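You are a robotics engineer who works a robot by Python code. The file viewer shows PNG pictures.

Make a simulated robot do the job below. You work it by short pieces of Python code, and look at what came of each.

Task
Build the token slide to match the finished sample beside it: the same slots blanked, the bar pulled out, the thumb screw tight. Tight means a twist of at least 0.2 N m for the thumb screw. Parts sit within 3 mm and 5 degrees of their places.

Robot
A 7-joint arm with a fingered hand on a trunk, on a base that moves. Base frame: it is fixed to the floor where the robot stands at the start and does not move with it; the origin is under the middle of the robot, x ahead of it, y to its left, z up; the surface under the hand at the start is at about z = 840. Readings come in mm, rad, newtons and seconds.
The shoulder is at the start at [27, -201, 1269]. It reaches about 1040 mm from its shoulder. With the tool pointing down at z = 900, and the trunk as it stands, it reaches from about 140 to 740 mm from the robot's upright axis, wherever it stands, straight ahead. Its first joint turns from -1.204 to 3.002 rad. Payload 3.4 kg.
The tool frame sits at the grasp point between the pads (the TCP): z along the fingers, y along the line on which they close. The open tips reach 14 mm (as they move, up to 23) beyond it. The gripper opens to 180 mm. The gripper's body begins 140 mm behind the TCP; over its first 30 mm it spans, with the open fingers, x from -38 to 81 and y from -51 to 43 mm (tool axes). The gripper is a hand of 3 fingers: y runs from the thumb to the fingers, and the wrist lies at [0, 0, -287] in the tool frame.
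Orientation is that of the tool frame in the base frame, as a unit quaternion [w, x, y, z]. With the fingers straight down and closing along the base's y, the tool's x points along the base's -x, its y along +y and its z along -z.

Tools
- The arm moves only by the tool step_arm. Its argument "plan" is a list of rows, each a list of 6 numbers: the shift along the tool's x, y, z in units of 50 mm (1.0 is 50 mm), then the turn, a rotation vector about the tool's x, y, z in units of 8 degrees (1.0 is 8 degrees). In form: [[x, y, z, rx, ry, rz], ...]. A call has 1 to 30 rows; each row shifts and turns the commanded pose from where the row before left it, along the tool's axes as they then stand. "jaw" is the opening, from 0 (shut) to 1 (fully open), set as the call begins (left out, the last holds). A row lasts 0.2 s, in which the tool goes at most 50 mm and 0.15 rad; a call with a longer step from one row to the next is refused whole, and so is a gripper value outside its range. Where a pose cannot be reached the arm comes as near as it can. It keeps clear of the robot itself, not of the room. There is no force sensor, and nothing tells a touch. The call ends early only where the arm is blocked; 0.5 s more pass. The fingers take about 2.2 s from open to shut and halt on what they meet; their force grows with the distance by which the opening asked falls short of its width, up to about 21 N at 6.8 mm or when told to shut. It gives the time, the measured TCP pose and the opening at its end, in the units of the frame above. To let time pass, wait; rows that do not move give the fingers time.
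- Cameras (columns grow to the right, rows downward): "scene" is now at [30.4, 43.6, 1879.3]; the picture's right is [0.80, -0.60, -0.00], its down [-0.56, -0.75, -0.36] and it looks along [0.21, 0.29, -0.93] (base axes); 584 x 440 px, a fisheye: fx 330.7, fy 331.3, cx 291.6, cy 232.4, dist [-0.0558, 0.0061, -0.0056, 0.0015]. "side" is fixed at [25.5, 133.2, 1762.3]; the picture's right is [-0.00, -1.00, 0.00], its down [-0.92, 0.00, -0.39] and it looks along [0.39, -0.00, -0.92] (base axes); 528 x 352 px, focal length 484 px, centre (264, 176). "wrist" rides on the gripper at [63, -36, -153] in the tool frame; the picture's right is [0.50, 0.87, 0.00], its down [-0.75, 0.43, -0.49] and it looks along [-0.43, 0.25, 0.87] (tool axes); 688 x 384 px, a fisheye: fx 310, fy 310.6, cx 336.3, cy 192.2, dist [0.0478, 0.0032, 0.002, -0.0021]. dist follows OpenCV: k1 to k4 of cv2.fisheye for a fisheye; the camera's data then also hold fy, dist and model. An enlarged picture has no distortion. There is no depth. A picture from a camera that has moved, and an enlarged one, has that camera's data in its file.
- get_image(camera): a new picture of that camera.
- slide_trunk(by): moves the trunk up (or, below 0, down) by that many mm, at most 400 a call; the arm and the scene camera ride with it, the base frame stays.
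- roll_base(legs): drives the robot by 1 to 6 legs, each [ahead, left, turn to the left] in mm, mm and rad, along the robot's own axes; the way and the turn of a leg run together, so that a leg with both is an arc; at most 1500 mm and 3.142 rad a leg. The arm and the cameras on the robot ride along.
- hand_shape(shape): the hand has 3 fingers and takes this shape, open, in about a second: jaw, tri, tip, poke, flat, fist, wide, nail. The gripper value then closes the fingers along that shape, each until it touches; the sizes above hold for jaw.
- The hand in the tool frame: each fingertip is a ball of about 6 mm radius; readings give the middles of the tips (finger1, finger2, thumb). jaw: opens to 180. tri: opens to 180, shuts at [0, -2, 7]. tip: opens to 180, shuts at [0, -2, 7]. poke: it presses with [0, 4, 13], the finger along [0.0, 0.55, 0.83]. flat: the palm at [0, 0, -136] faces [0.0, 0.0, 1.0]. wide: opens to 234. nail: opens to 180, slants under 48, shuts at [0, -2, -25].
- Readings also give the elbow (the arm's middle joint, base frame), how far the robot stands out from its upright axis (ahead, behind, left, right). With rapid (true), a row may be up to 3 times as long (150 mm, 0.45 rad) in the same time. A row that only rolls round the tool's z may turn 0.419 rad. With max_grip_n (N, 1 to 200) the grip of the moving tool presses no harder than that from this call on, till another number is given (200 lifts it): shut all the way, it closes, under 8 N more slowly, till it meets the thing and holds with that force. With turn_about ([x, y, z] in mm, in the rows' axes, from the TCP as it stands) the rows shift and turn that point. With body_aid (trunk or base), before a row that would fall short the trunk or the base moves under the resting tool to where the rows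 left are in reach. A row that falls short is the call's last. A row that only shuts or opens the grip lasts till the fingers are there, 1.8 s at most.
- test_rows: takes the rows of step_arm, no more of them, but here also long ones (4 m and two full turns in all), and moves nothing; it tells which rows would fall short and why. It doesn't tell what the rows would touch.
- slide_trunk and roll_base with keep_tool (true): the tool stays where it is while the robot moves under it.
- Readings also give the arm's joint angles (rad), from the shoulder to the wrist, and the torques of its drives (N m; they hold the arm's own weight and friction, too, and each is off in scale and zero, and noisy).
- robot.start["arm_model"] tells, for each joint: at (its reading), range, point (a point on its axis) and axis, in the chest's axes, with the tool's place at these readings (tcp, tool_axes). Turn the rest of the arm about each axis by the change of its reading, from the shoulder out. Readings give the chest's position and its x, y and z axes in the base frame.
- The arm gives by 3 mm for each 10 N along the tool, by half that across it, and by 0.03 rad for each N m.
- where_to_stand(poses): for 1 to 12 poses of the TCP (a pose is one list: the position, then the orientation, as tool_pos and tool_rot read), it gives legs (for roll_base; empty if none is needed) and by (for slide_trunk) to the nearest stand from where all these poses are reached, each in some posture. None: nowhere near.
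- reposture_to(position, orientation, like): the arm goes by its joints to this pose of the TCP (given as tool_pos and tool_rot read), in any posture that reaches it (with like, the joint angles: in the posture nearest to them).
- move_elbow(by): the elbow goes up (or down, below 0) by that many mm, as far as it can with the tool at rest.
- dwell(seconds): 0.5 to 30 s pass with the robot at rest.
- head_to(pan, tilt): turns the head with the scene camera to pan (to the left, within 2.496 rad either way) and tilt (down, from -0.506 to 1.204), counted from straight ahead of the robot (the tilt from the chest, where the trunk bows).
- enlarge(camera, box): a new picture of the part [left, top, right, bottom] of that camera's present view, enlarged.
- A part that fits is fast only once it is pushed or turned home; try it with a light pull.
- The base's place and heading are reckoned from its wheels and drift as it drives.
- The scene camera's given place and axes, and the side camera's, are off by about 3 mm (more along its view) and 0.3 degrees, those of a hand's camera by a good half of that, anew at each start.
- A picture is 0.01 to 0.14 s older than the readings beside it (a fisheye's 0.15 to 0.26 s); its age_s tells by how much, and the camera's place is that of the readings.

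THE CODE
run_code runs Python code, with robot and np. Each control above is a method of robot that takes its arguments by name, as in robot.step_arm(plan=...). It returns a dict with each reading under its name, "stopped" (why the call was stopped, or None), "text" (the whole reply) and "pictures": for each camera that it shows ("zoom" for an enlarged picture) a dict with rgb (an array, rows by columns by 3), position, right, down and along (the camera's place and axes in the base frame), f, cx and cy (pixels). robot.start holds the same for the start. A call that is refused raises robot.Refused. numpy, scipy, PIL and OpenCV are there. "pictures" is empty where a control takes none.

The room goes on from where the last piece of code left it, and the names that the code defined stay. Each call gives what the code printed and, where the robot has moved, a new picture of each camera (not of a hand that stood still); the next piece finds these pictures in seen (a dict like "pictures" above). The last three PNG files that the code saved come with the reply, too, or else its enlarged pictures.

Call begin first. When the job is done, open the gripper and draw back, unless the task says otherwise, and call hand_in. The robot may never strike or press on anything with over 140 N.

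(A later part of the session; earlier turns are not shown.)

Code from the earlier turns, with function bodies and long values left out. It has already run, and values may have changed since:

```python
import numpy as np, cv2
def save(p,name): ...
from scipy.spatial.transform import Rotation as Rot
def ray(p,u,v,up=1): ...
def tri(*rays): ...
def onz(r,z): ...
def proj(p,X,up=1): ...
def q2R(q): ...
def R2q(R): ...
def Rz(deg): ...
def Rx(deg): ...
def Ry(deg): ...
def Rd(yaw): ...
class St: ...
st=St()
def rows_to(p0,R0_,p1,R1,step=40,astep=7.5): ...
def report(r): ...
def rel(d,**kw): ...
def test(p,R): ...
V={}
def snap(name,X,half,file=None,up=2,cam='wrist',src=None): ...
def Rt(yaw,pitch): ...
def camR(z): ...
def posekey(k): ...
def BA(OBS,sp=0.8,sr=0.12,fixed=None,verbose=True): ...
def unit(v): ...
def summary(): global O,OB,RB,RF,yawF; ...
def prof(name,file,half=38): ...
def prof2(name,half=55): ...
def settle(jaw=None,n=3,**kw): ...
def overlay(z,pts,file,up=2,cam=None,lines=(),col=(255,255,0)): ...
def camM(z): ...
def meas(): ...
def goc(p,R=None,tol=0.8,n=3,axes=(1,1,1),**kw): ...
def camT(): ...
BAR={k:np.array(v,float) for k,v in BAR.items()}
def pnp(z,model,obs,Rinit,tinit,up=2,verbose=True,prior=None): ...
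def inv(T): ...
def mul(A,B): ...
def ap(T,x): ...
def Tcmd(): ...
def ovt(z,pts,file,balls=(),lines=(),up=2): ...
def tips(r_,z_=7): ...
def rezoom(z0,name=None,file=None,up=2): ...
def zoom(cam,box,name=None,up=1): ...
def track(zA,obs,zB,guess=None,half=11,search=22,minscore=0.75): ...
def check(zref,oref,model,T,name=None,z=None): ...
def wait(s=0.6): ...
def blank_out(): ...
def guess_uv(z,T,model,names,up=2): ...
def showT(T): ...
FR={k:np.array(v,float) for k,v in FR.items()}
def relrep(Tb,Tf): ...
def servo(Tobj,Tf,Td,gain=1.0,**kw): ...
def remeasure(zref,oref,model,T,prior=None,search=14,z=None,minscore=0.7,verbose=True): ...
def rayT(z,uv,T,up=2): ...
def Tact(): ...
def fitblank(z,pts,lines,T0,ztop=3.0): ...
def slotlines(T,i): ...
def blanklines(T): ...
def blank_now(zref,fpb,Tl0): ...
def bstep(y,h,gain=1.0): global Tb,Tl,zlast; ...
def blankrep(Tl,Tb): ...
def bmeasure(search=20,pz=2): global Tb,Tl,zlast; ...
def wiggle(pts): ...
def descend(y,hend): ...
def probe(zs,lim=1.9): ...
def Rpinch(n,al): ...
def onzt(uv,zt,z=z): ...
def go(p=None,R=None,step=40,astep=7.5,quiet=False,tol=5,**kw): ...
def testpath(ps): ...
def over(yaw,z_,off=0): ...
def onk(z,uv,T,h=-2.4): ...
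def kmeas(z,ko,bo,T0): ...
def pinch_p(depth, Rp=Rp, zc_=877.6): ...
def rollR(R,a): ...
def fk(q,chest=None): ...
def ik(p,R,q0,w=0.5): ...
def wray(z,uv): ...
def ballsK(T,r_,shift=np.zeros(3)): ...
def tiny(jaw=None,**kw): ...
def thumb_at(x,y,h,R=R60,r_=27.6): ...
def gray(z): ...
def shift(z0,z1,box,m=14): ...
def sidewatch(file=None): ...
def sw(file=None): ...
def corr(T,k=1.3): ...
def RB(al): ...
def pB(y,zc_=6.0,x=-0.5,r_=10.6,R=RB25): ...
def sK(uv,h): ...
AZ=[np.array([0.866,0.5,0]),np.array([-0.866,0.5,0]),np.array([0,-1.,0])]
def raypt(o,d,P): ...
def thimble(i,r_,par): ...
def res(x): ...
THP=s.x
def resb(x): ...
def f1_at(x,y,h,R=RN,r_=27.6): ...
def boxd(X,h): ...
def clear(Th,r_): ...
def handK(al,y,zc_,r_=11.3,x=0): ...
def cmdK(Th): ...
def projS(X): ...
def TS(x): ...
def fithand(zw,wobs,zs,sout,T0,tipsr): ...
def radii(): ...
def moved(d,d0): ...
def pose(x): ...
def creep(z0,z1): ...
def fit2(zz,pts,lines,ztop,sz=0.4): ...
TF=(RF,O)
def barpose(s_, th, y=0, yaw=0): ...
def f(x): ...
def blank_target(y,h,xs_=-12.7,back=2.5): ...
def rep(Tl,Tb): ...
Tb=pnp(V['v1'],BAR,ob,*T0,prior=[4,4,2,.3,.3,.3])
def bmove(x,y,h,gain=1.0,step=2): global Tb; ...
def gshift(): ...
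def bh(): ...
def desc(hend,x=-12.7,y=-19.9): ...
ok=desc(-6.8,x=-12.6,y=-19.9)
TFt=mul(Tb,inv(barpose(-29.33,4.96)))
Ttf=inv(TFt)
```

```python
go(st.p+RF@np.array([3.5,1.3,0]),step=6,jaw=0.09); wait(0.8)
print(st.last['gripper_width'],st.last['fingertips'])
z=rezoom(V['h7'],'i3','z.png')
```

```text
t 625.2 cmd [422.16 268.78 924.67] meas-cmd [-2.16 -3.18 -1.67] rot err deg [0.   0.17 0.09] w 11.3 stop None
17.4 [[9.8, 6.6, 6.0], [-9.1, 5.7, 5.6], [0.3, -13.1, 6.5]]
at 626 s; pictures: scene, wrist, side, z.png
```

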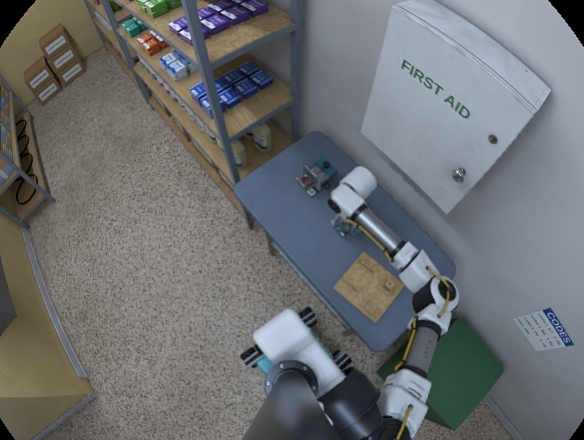

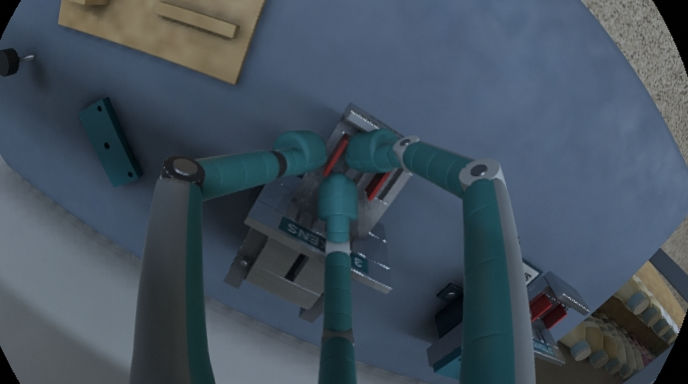

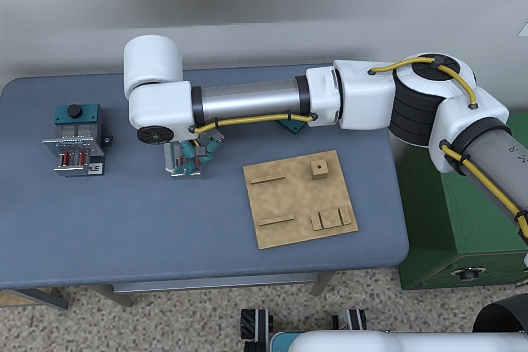

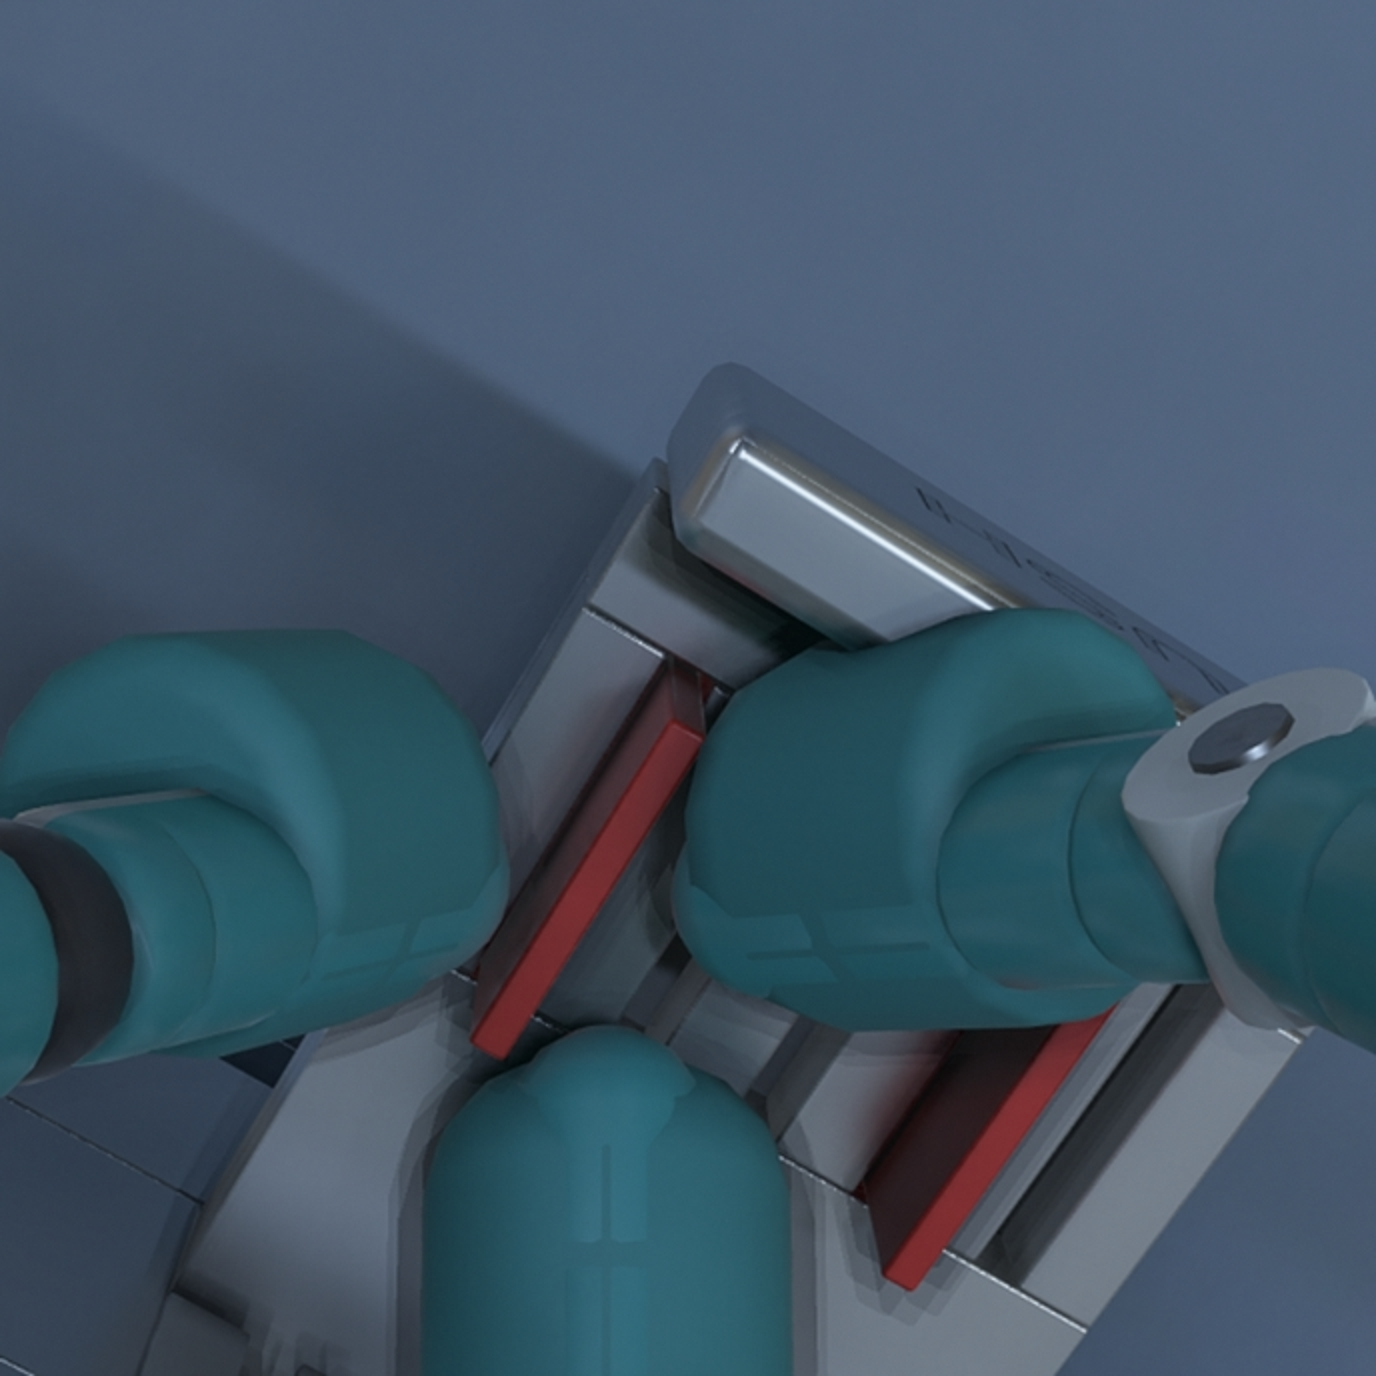

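```python
go(st.p+[0,0,8],step=3); z=rezoom(V['h7'],'i4','z.png',1)
go(st.p+[-2,0,40],step=10); wait(0.5)
z=snap('i5',ap(TF,[-35,0,12]),75,'z2.png',2)
```

```text
t 627.2 cmd [422.16 268.78 932.67] meas-cmd [-0.36 -2.08 -2.37] rot err deg [0.   0.17 0.09] w 18.2 stop None
t 628.7 cmd [420.16 268.78 972.67] meas-cmd [-4.66 -3.08 -1.97] rot err deg [0.   0.17 0.09] w 16.2 stop None
OFF [-5.06 -1.58 -1.97] 0.19361620952122016 t: 628.7
tool_pos: [415.5, 265.7, 970.7]
tool_rot: [0.004, -0.04, 0.999, -0.031]
gripper_width: 16.2
shape: jaw
fingertips: [[11.6, 7.0, 7.6], [-12.8, 6.6, 7.9], [0.5, -13.9, 7.0]]
joint angles: [1.229, -0.232, -1.557, 1.497, 1.225, -1.702, 0.065]
joint torques: [22.63, -5.02, 8.56, 2.77, -0.82, -0.12, -0.18]
elbow: [366.3, -81.9, 1245.9]
joints allow a turn about the tool's z of: [3.142, -2.967]

Traceback (most recent call last):
  File "code154", line 2, in <module>
    go(st.p+[-2,0,40],step=10); wait(0.5)
    ~~^^^^^^^^^^^^^^^^^^^^^^^^
  File "code84", line 7, in go
    print('OFF',e,ea,r['text'][:400]); raise RuntimeError('off')
                                       ^^^^^^^^^^^^^^^^^^^^^^^^^
RuntimeError: off
at 629 s; pictures: scene, wrist, side, z.png
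```

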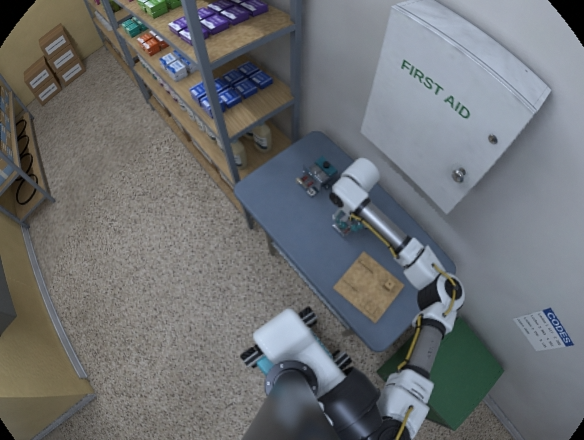

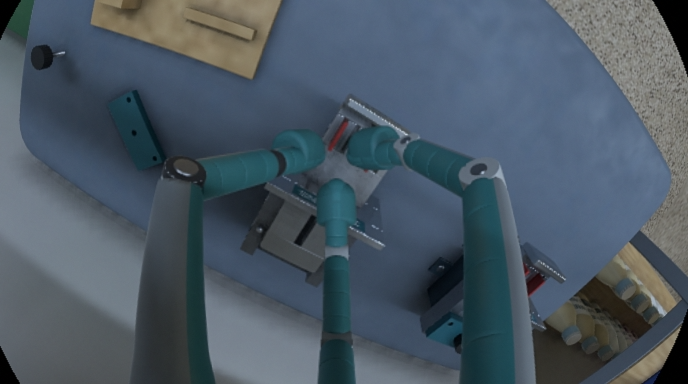

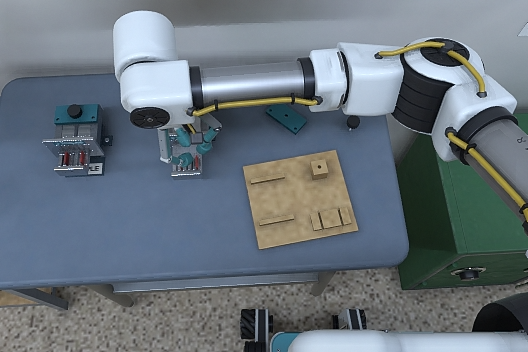

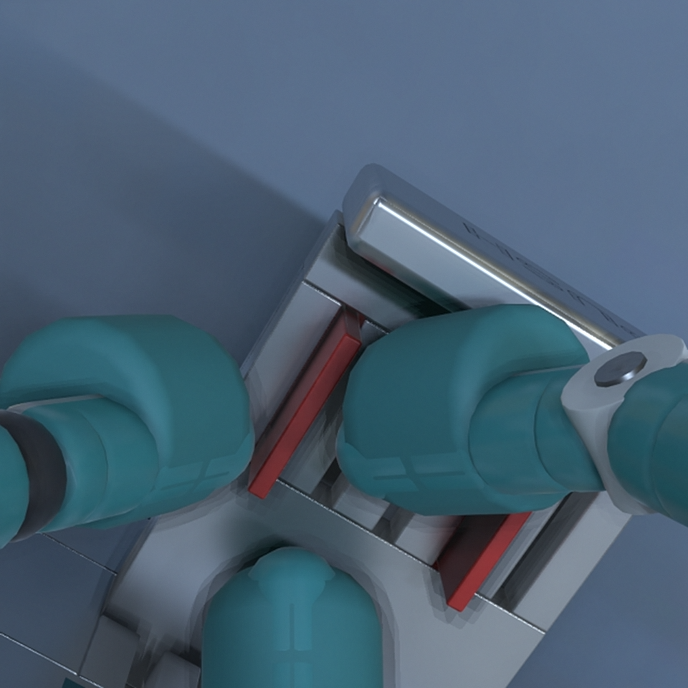

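```python
bias=np.array([-2.0,-2.0,-1.0])
go(st.p+[0,0,25],step=15,jaw=0.6,max_grip_n=200); wait(0.6)
z=snap('i5',ap(TF,[-5,0,12]),85,'z2.png',2)
z=snap('barS2',[430,284,907],26,'s.png',2,'side')
z=snap('samS2',[440,507,907],36,'s2.png',2,'side')
print(FR); print(BAR)
```

```text
t 629.7 cmd [420.16 268.78 997.67] meas-cmd [-1.56 -3.18 -1.57] rot err deg [0.   0.17 0.09] w 86.9 stop None
{'ptfL': array([ 0. , 47.7, 47.4]), 'ptfR': array([  0. , -47.7,  47.4]), 'ptbL': array([ 6. , 47.7, 47.4]), 'ptbR': array([  6. , -47.7,  47.4]), 'wbL': array([ 0. , 28.6,  0. ]), 'wbR': array([  0. , -28.6,   0. ]), 'wtL': array([ 0. , 28.6, 12.9]), 'wtR': array([  0. , -28.6,  12.9]), 'slL': array([ 0. , 47.7,  0. ]), 'slR': array([  0. , -47.7,   0. ]), 'shL': array([ 0. , 47.7, 29.9]), 'shR': array([  0. , -47.7,  29.9]), 'pinL': array([63.1, 35.1, 19.2]), 'pinR': array([ 63.1, -35.1,  19.2]), 'hole': array([75.5,  0. ,  0. ]), 'rLo': array([100.1,  42. ,  12.3]), 'rRo': array([100.1, -42. ,  12.3]), 'rLi': array([100.1,  28.6,  12.3]), 'rRi': array([100.1, -28.6,  12.3]), 'fbL': array([100.1,  28.6,   0. ]), 'fbR': array([100.1, -28.6,   0. ]), 'lbL': array([-0.4, 30. , 32.1]), 'lbR': array([ -0.4, -30. ,  32.1]), 'ltL': array([-0.4, 30. , 45.2]), 'ltR': array([ -0.4, -30. ,  45.2])}
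{'s0L': array([108. , -27.7,   0. ]), 's0R': array([108. ,  27.7,   0. ]), 's1L': array([ 90.5 , -27.85,   0.  ]), 's1R': array([90.5 , 27.85,  0.  ]), 's2L': array([ 38.75, -27.85,   0.  ]), 's2R': array([38.75, 27.85,  0.  ]), 's3L': array([  0.  , -27.85,   0.  ]), 's3R': array([ 0.  , 27.85,  0.  ]), 's4L': array([-25.1 , -27.85,   0.  ]), 's4R': array([-25.1 ,  27.85,   0.  ]), 's5R': array([-33.2 ,  27.85,   0.  ]), 's5L': array([-33.2 , -27.85,   0.  ]), 'g1L': array([90.3 , -3.78,  0.  ]), 'g1R': array([90.3 ,  3.78,  0.  ]), 'g2L': array([38.9 , -3.78,  0.  ]), 'g2R': array([38.9 ,  3.78,  0.  ]), 'htL': array([-34.6, -26.4,  17.7]), 'htR': array([-34.6,  26.4,  17.7]), 'q1aR': array([-25.1 ,  21.85,   0.  ]), 'q1aL': array([-25.1 ,  18.35,   0.  ]), 'q1bR': array([-0.25, 21.85,  0.  ]), 'q1bL': array([-0.25, 18.35,  0.  ]), 'q2aR': array([-25.1 ,  11.85,   0.  ]), 'q2aL': array([-25.1 ,   8.35,   0.  ]), 'q2bR': array([-0.25, 11.85,  0.  ]), 'q2bL': array([-0.25,  8.35,  0.  ]), 'q3aR': array([-25.1 ,   1.75,   0.  ]), 'q3aL': array([-25.1 ,  -1.75,   0.  ]), 'q3bR': array([-0.25,  1.75,  0.  ]), 'q3bL': array([-0.25, -1.75,  0.  ]), 'q4aR': array([-25.1 ,  -8.35,   0.  ]), 'q4aL': array([-25.1 , -11.85,   0.  ]), 'q4bR': array([-0.25, -8.35,  0.  ]), 'q4bL': array([ -0.25, -11.85,   0.  ]), 'q5aR': array([-25.1 , -18.35,   0.  ]), 'q5aL': array([-25.1 , -21.85,   0.  ]), 'q5bR': array([ -0.25, -18.35,   0.  ]), 'q5bL': array([ -0.25, -21.85,   0.  ]), 'x1': array([-40.7 , -26.91,  17.5 ]), 'x2': array([-0.16, 11.08, 12.5 ]), 'x3': array([-0.25,  8.92, 12.5 ]), 'x5': array([ 0.03, 16.28,  0.  ]), 'x6': array([-42.2 , -14.3 ,   2.91]), 'x7': array([-42.2 ,  -8.39,   3.4 ]), 'x8': array([-42.2 ,  -3.27,   4.73]), 'x9': array([-42.2 ,   1.37,   6.71]), 'x10': array([-42.2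 ,  12.33,   7.59])}
at 630 s; pictures: scene, wrist, side, z2.png, s.png, s2.png
```

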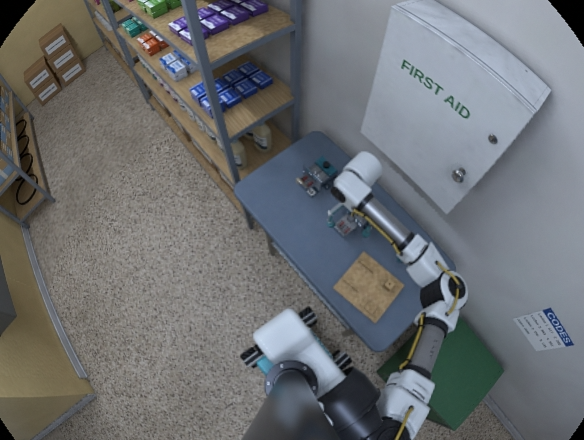

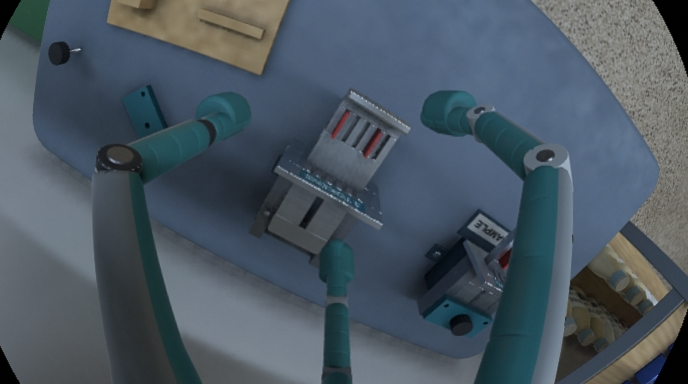

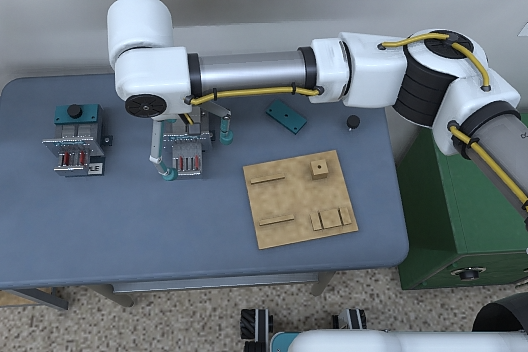

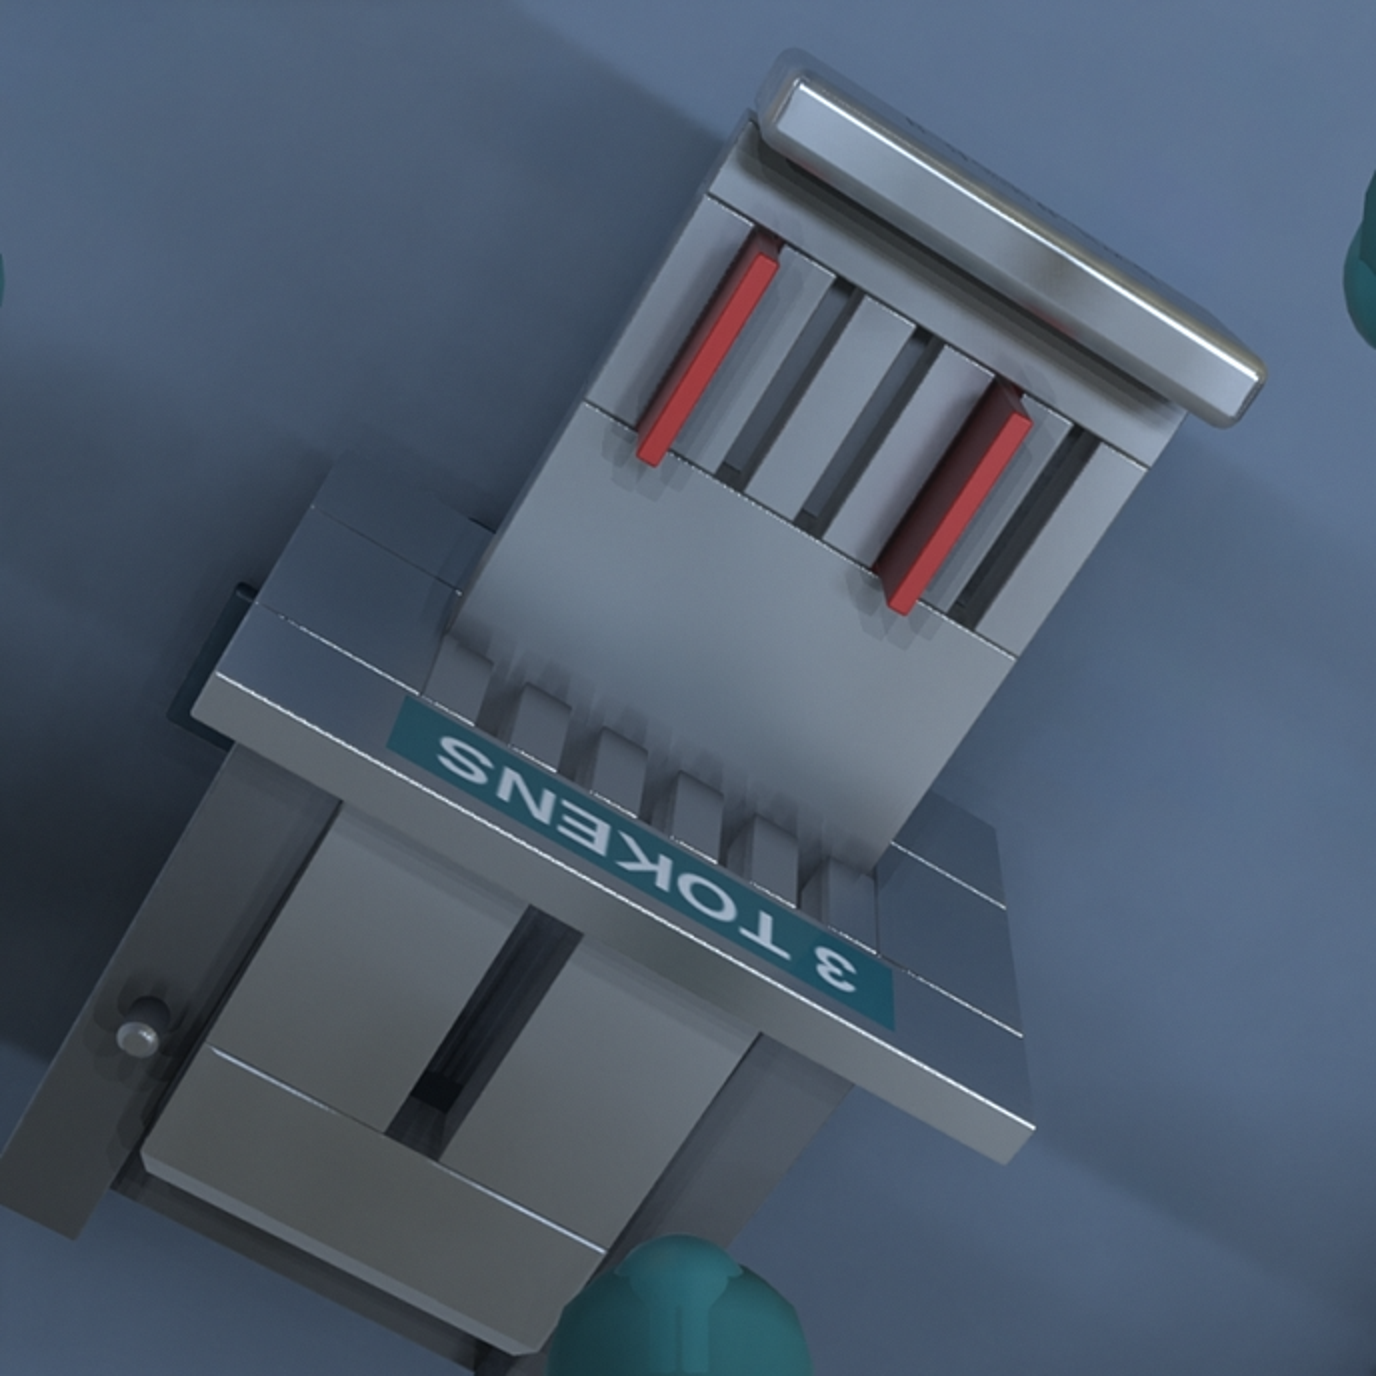

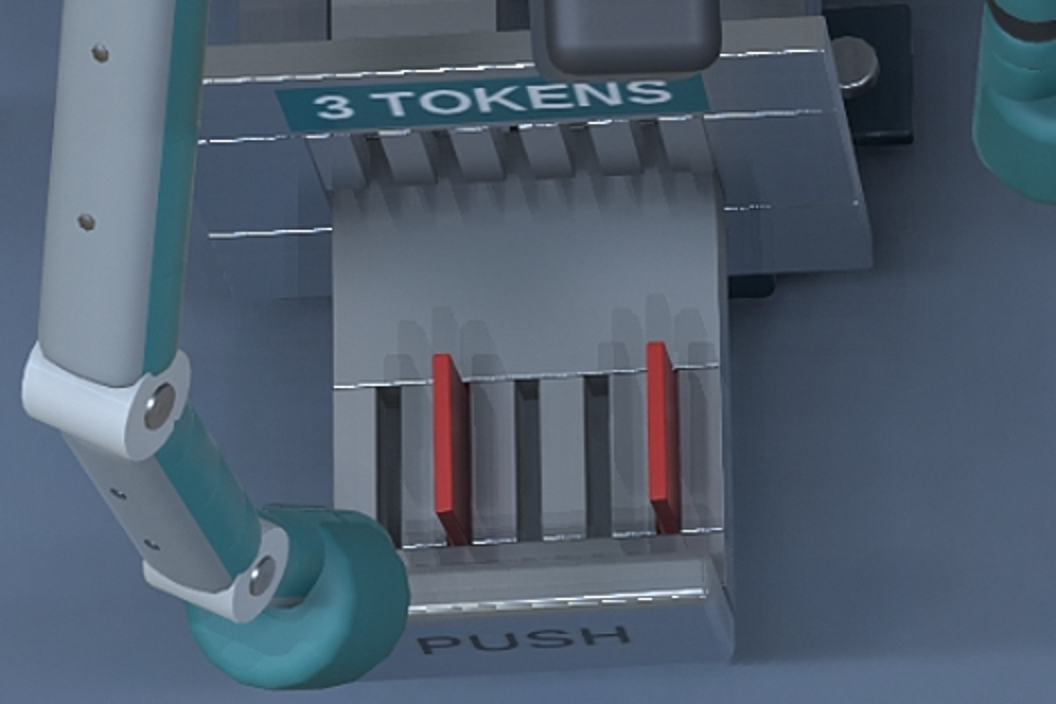

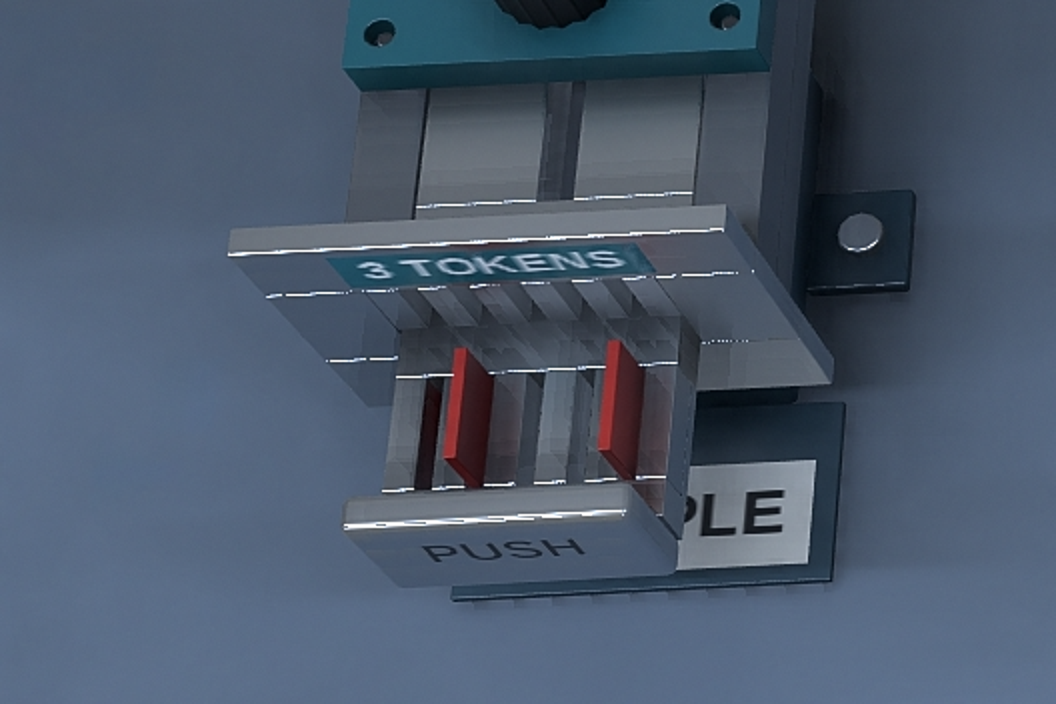

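```python
oF={'ptfR':(217,674),'ptbR':(191,719),'ptfL':(1035,1128),'ptbL':(1005,1164),'shR':(258,603),'shL':(1022,1035),'slR':(314,506),'slL':(1005,907),'pinR':(137,1039),'rRi':(76,1239)}
oB={'s3L':(584,402),'s3R':(1017,658),'s4L':(708,194),'s4R':(1146,467),'s1L':(209,1047),'s1R':(606,1252),'g1L':(386,1134),'g1R':(440,1160),'s5L':(749,124)}
z=V['i5']; Ta=Tact(); print(Ta)
T0=mul(inv(Ta),TF); TFt=pnp(z,FR,oF,*T0); TBt=pnp(z,BAR,oB,*mul(TFt,barpose(-29.3,5)))
Tx=mul(inv(TFt),TBt); print('bar in frame',Tx[1],Rot.from_matrix(Tx[0]).as_rotvec(degrees=True))
Tw=mul(Ta,TFt); print('frame world',Tw[1],Rot.from_matrix(Tw[0]).as_rotvec(degrees=True))
```

```text
(array([[-1.  , -0.08,  0.01],
       [-0.08,  1.  , -0.06],
       [-0.01, -0.06, -1.  ]]), array([418.16, 266.78, 996.67]))
pnp rms 1.33 worst ptbL 3.3 delta [ 0.21  1.13 -1.95  0.02  0.25  0.31]
pnp rms 1.16 worst g1R 2.6 delta [-0.5   0.09  1.3   0.01 -1.04 -0.32]
bar in frame [-29.69  -0.18   7.56] [ 0.02 -6.02  0.38]
frame world [457.81 286.8  897.06] [-0.03  0.23  3.28]
at 630 s; pictures: none, as the robot has not moved
```

```python
Rp=Rt(-86.4,0)
pA=ap(TF,[-88,0,95]); pB=ap(TF,[-88,0,15]); pC=ap(TF,[-55,0,25])
print(testpath([(pA,Rp),(pB,Rp),(pC,Rp)]))
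go(pA-bias,Rp,step=20,tol=7)
r=robot.hand_shape(shape='poke'); st.last=r; print(r['text'])
```

```text
every row is in reach
fingertips at the last pose, as now bent (base frame): [[428.0, 334.0, 912.0], [435.0, 230.0, 912.0], [341.0, 276.0, 911.0]]
t 633.4 cmd [372.39 281.96 991.12] meas-cmd [-1.39 -2.46 -0.52] rot err deg [ 0.    0.   -0.28] w 108.2 stop None
t: 635.0
tool_pos: [371.0, 279.3, 990.6]
tool_rot: [0.0, 0.685, 0.729, -0.001]
gripper_width: 0.0
shape: poke
fingertips: [[11.6, 9.1, -43.3], [-12.9, 7.2, -44.9], [-0.5, 5.2, 8.5]]
joint angles: [1.203, -0.218, -1.527, 1.646, 1.215, -1.717, 1.768]
joint torques: [21.58, -4.57, 8.45, 2.8, -1.02, 0.02, 0.08]
elbow: [365.8, -85.5, 1239.3]
trunk travel left (down, up): [-475.0, 67.0]
robot x, y, heading: [1.0, -4.2, 0.0]
stands out: [445.0, 256.0, 367.0, 272.0]
chest position: [5.1, 0.6, 1370.6]
chest axes: [[1.0, 0.0, -0.005], [0.0, 1.0, 0.0003], [0.005, -0.0003, 1.0]]
head pan, tilt: [0.932, 1.201]
at 635 s; pictures: scene, wrist, side
```

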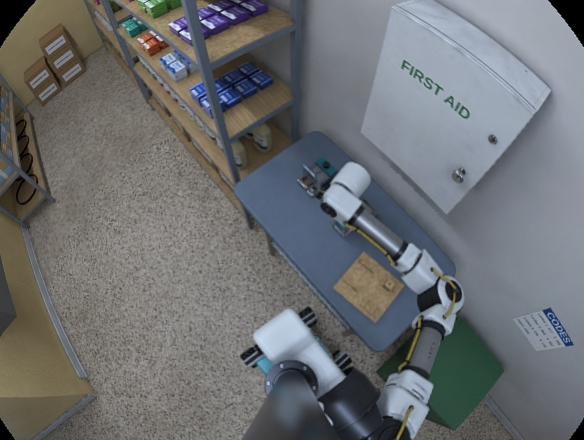

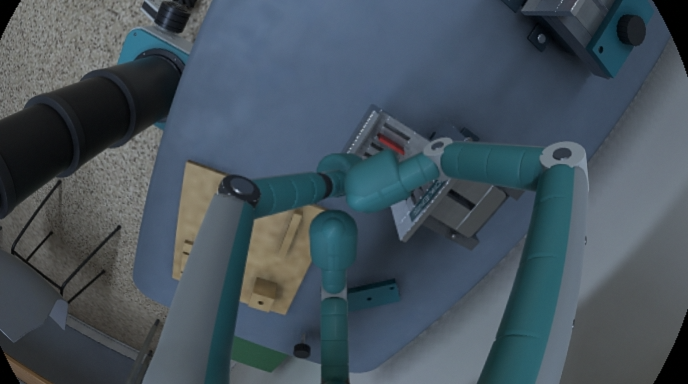

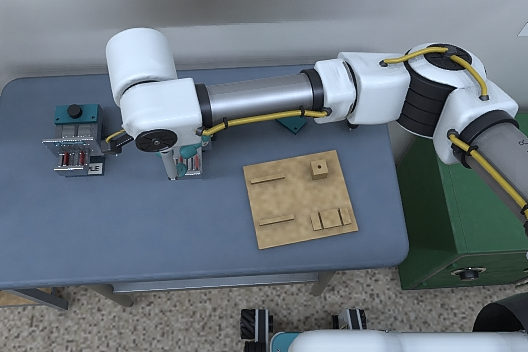

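```python
bias=np.array([-1.4,-2.4,-0.6])
go(ap(TF,[-92,0,50])-bias,step=15); go(ap(TF,[-92,0,20])-bias,step=8); wait(0.6)
z=snap('p0',ap(TF,[-15,0,12]),110,'z.png',2)
```

```text
t 636.3 cmd [367.8  282.1  945.72] meas-cmd [-2.4  -3.6   0.08] rot err deg [-0.08  0.08 -0.04] w 0.0 stop None
t 637.7 cmd [367.8  282.1  915.72] meas-cmd [-0.7  -3.1  -1.82] rot err deg [-0.08  0.08 -0.11] w 0.0 stop None
at 638 s; pictures: scene, wrist, side, z.png
```

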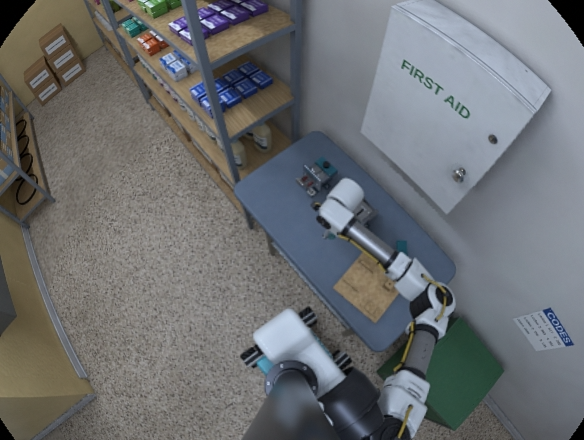

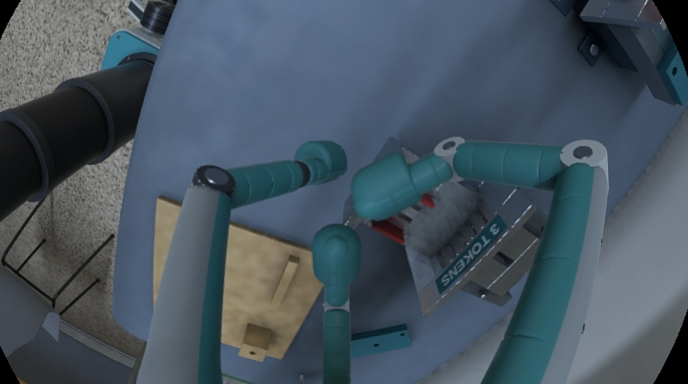

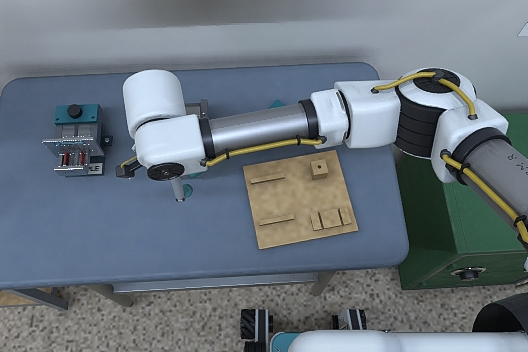

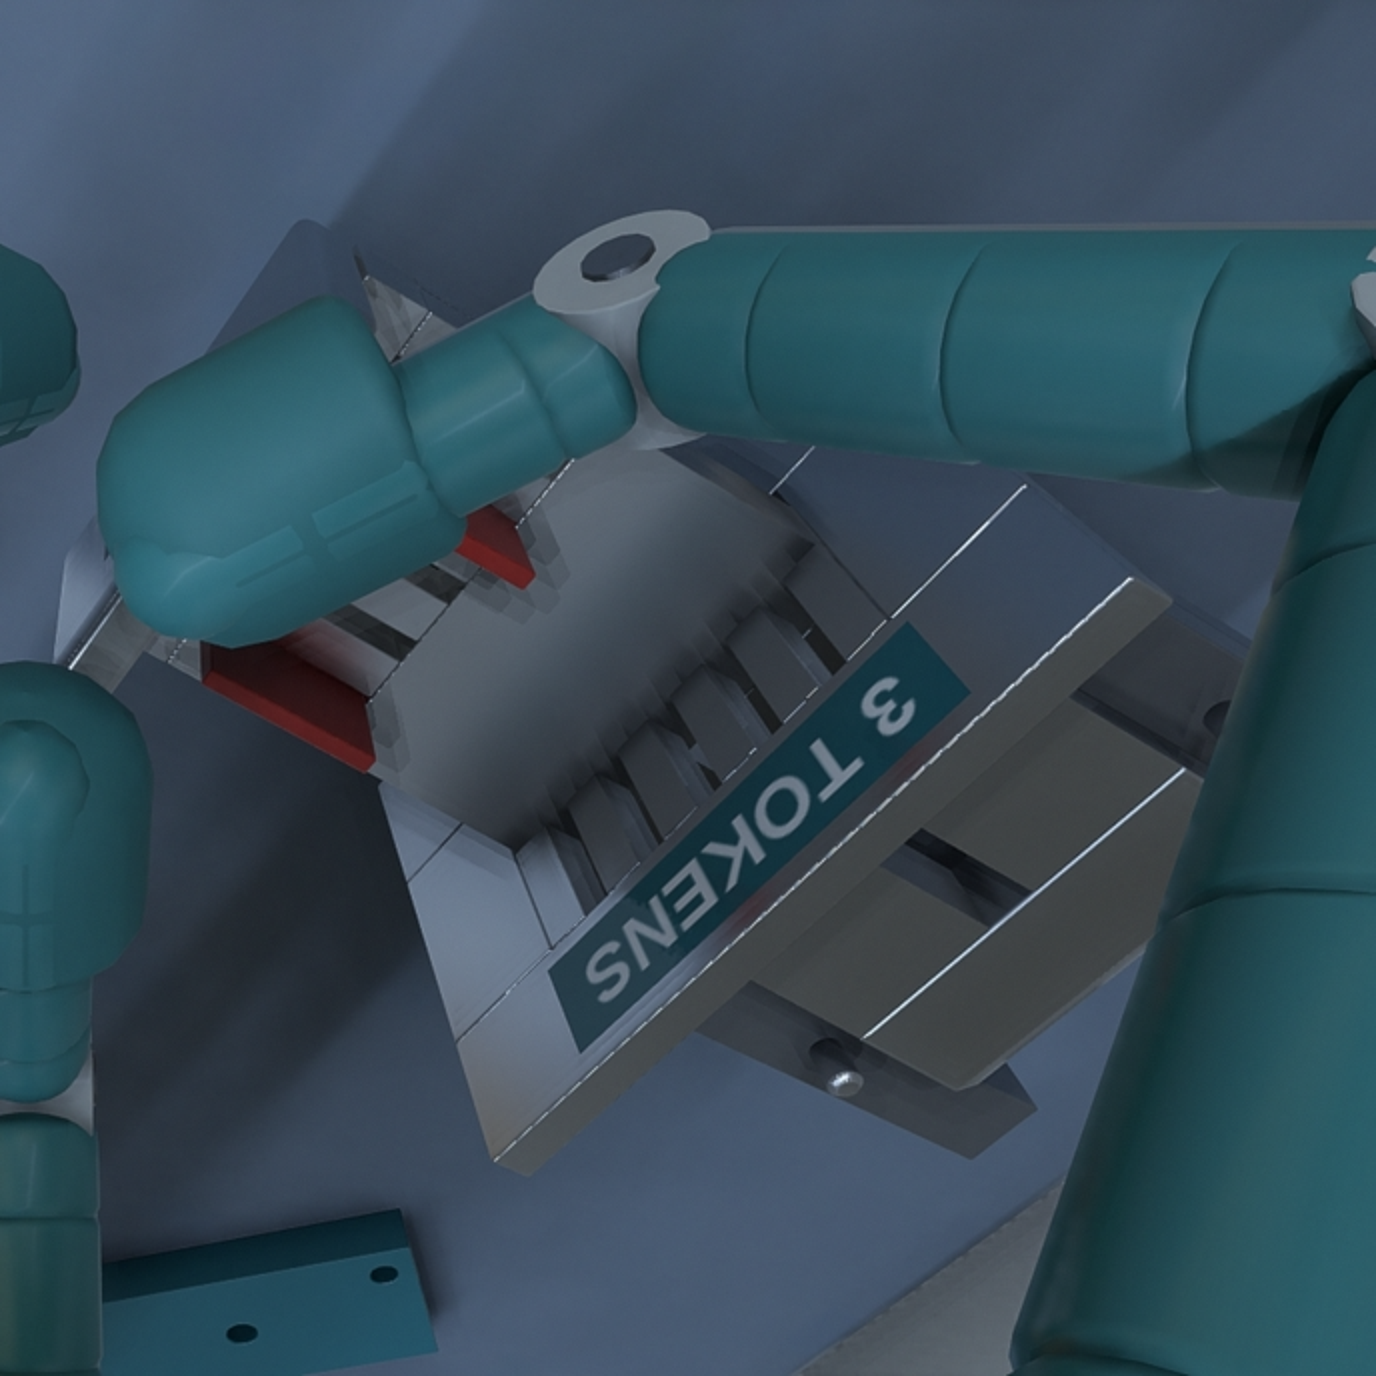

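```python
print(st.last['fingertips'])
oF={'ptfL':(1131,578),'ptbL':(1172,599),'ptfR':(495,1161),'ptbR':(528,1175),'shL':(1026,486),'shR':(457,1043),'slR':(408,883),'pinR':(845,1081),'rRo':(972,1159),'rRi':(1037,1108),'lbL':(908,622),'ltL':(969,691),'lbR':(548,971),'ltR':(581,1052)}
z=V['p0']; Ta=Tact(); TFt=pnp(z,FR,oF,*mul(inv(Ta),TF)); print('tcp in frame',inv(TFt)[1],Rot.from_matrix(inv(TFt)[0]@(RF.T@st.R).T).as_rotvec(degrees=True))
TBt=mul(TFt,barpose(-29,5.3))
pts={k:ap(TBt,BAR[k]) for k in ['s1L','s1R','g1L','g1R','s3L','s4R','s5R','htL','htR','q5bR','q2bR']}
ovt(z,pts,'z.png',balls=st.last['fingertips'])
z2=snap('p0b',st.p+[12,0,-8],60,'z2.png',2)
```

```text
[[14.3, 8.4, -47.4], [-12.9, 8.1, -46.2], [0.0, 0.1, 7.4]]
pnp rms 1.9 worst pinR 4.8 delta [ 0.89  0.23 -2.04 -0.06 -0.11  0.17]
tcp in frame [-92.27  -1.19  18.1 ] [0.11 0.06 0.17]
at 638 s; pictures: z.png, z2.png
```

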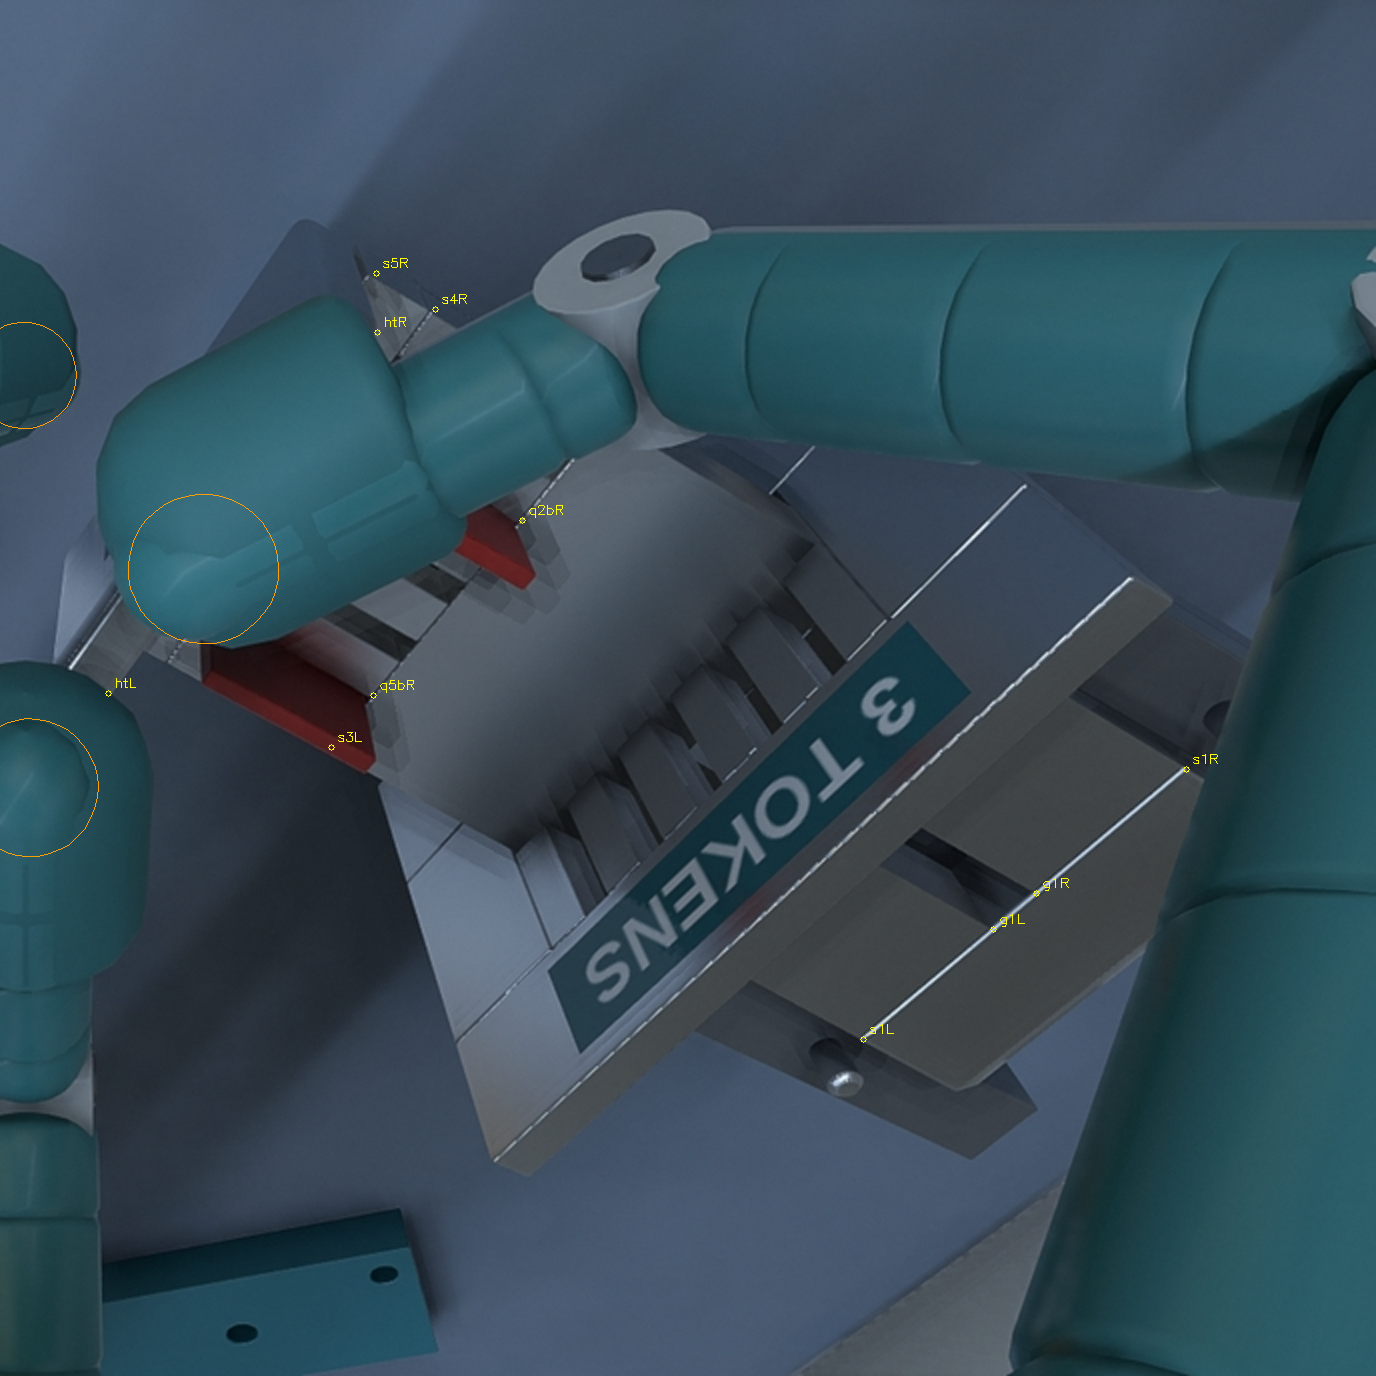

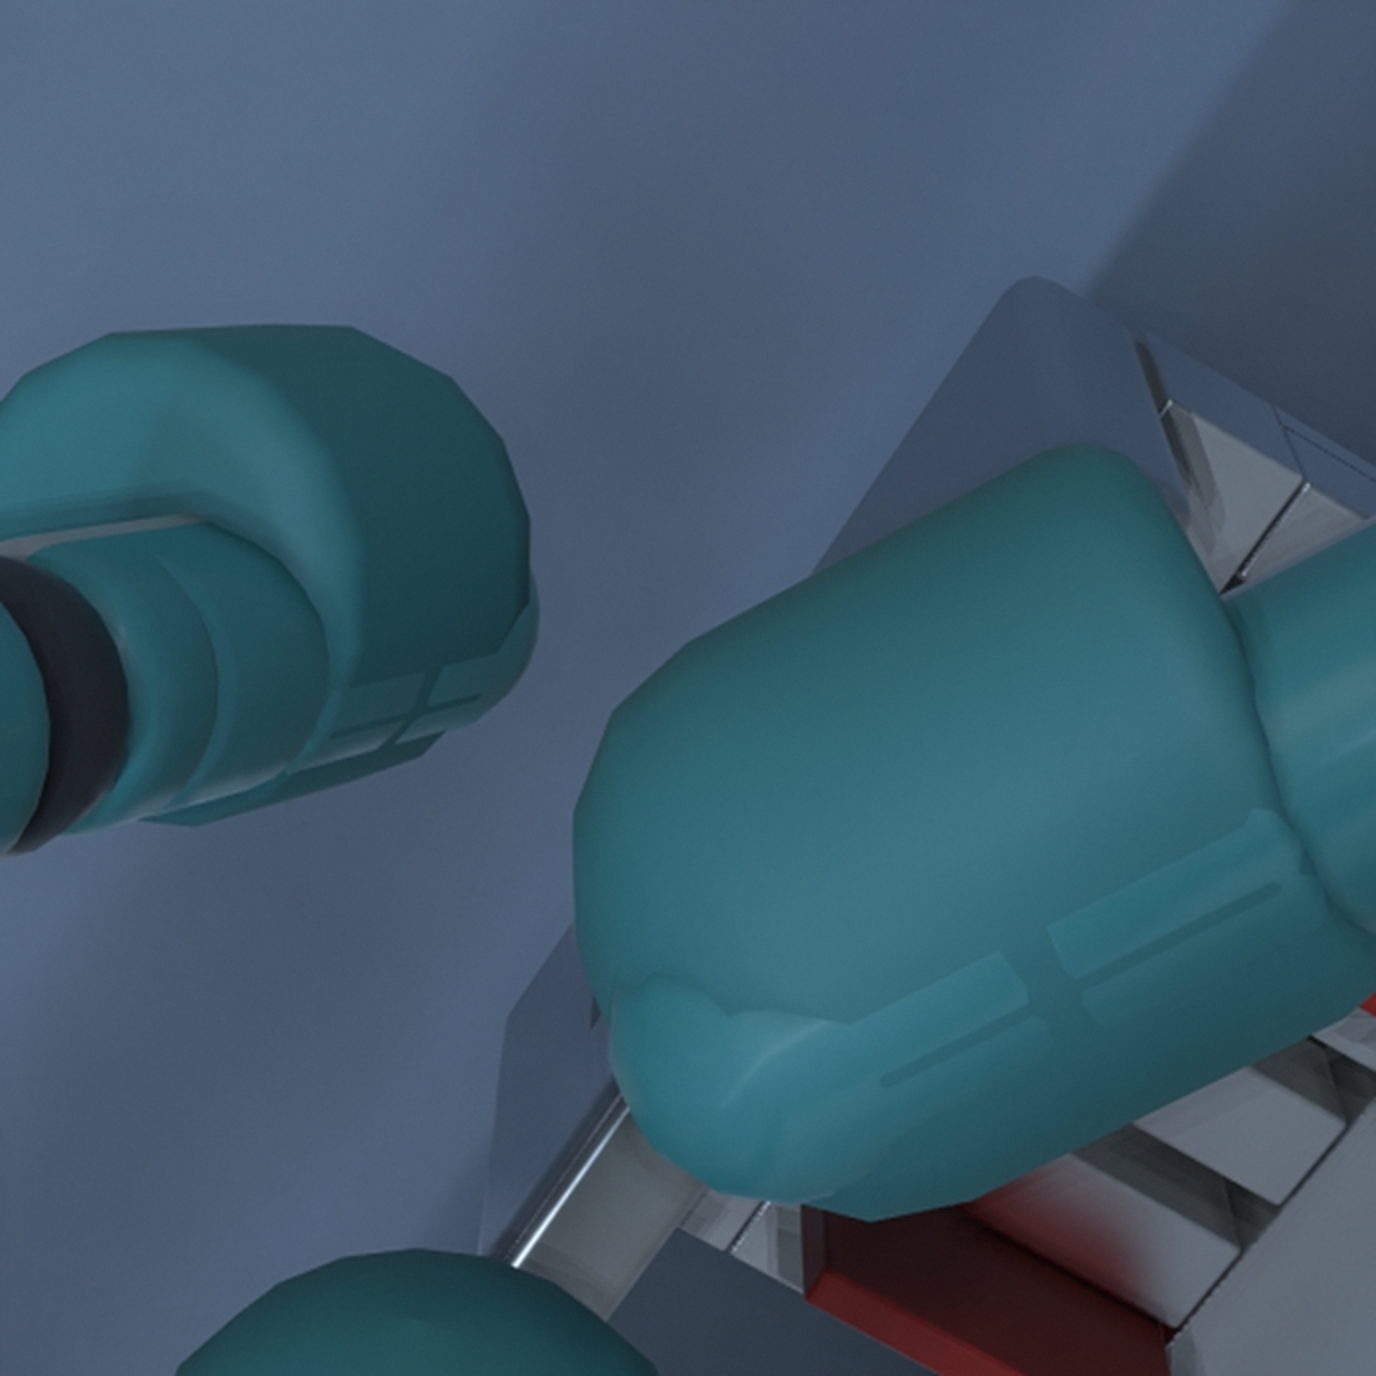

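```python
oFp={k:oF[k] for k in ['ptfL','ptbL','ptfR','ptbR','shL','shR','pinR','lbL','ltL','lbR','ltR']}
def fmove(P,step=3,**kw):
    """move the TCP to frame point P using the last visual estimate"""
    global TFt
    dw=RF@(np.array(P,float)-inv(TFt)[1]); go(st.p+dw,step=step,quiet=True,**kw); TFt=(TFt[0],TFt[1]-st.R.T@dw)
def fmeas(zr,orf,search=20):
    global TFt
    wait(0.6); TFt,z_,o_=remeasure(zr,orf,FR,TFt,prior=[3,3,3,.2,.2,.2],search=search); print('tcp in frame',inv(TFt)[1]); return z_
fmove([-81,0,19],4); z=fmeas(V['p0'],oFp)
fmove([-69,0,25.5],2); z=fmeas(V['p0'],oFp); V['p1']=z
TBt=mul(TFt,barpose(-20.5,0))
ovt(z,{k:ap(TBt,BAR[k]) for k in ['s1L','s1R','g1L','g1R','s3L','s4R','s5R','htL','htR','q5bR','q2bR']},'z.png')
print(st.last['fingertips'])
```

```text
tracked 10 kept 8 of 11 pnp rms 1.72 worst ptfL 3.8 delta [-0.01 -0.05  0.72  0.4  -0.04 -0.09]
tcp in frame [-80.8   0.2  19.1]
  tracked 8 kept 6 of 11 pnp rms 1.57 worst lbR 3.4 delta [-1.04  0.17 -0.02 -0.   -0.04 -0.07]
tcp in frame [-69.19   1.14  25.56]
[[14.3, 8.4, -47.4], [-12.9, 8.1, -46.2], [-0.2, -0.3, 6.5]]
at 642 s; pictures: scene, wrist, side, z.png
```

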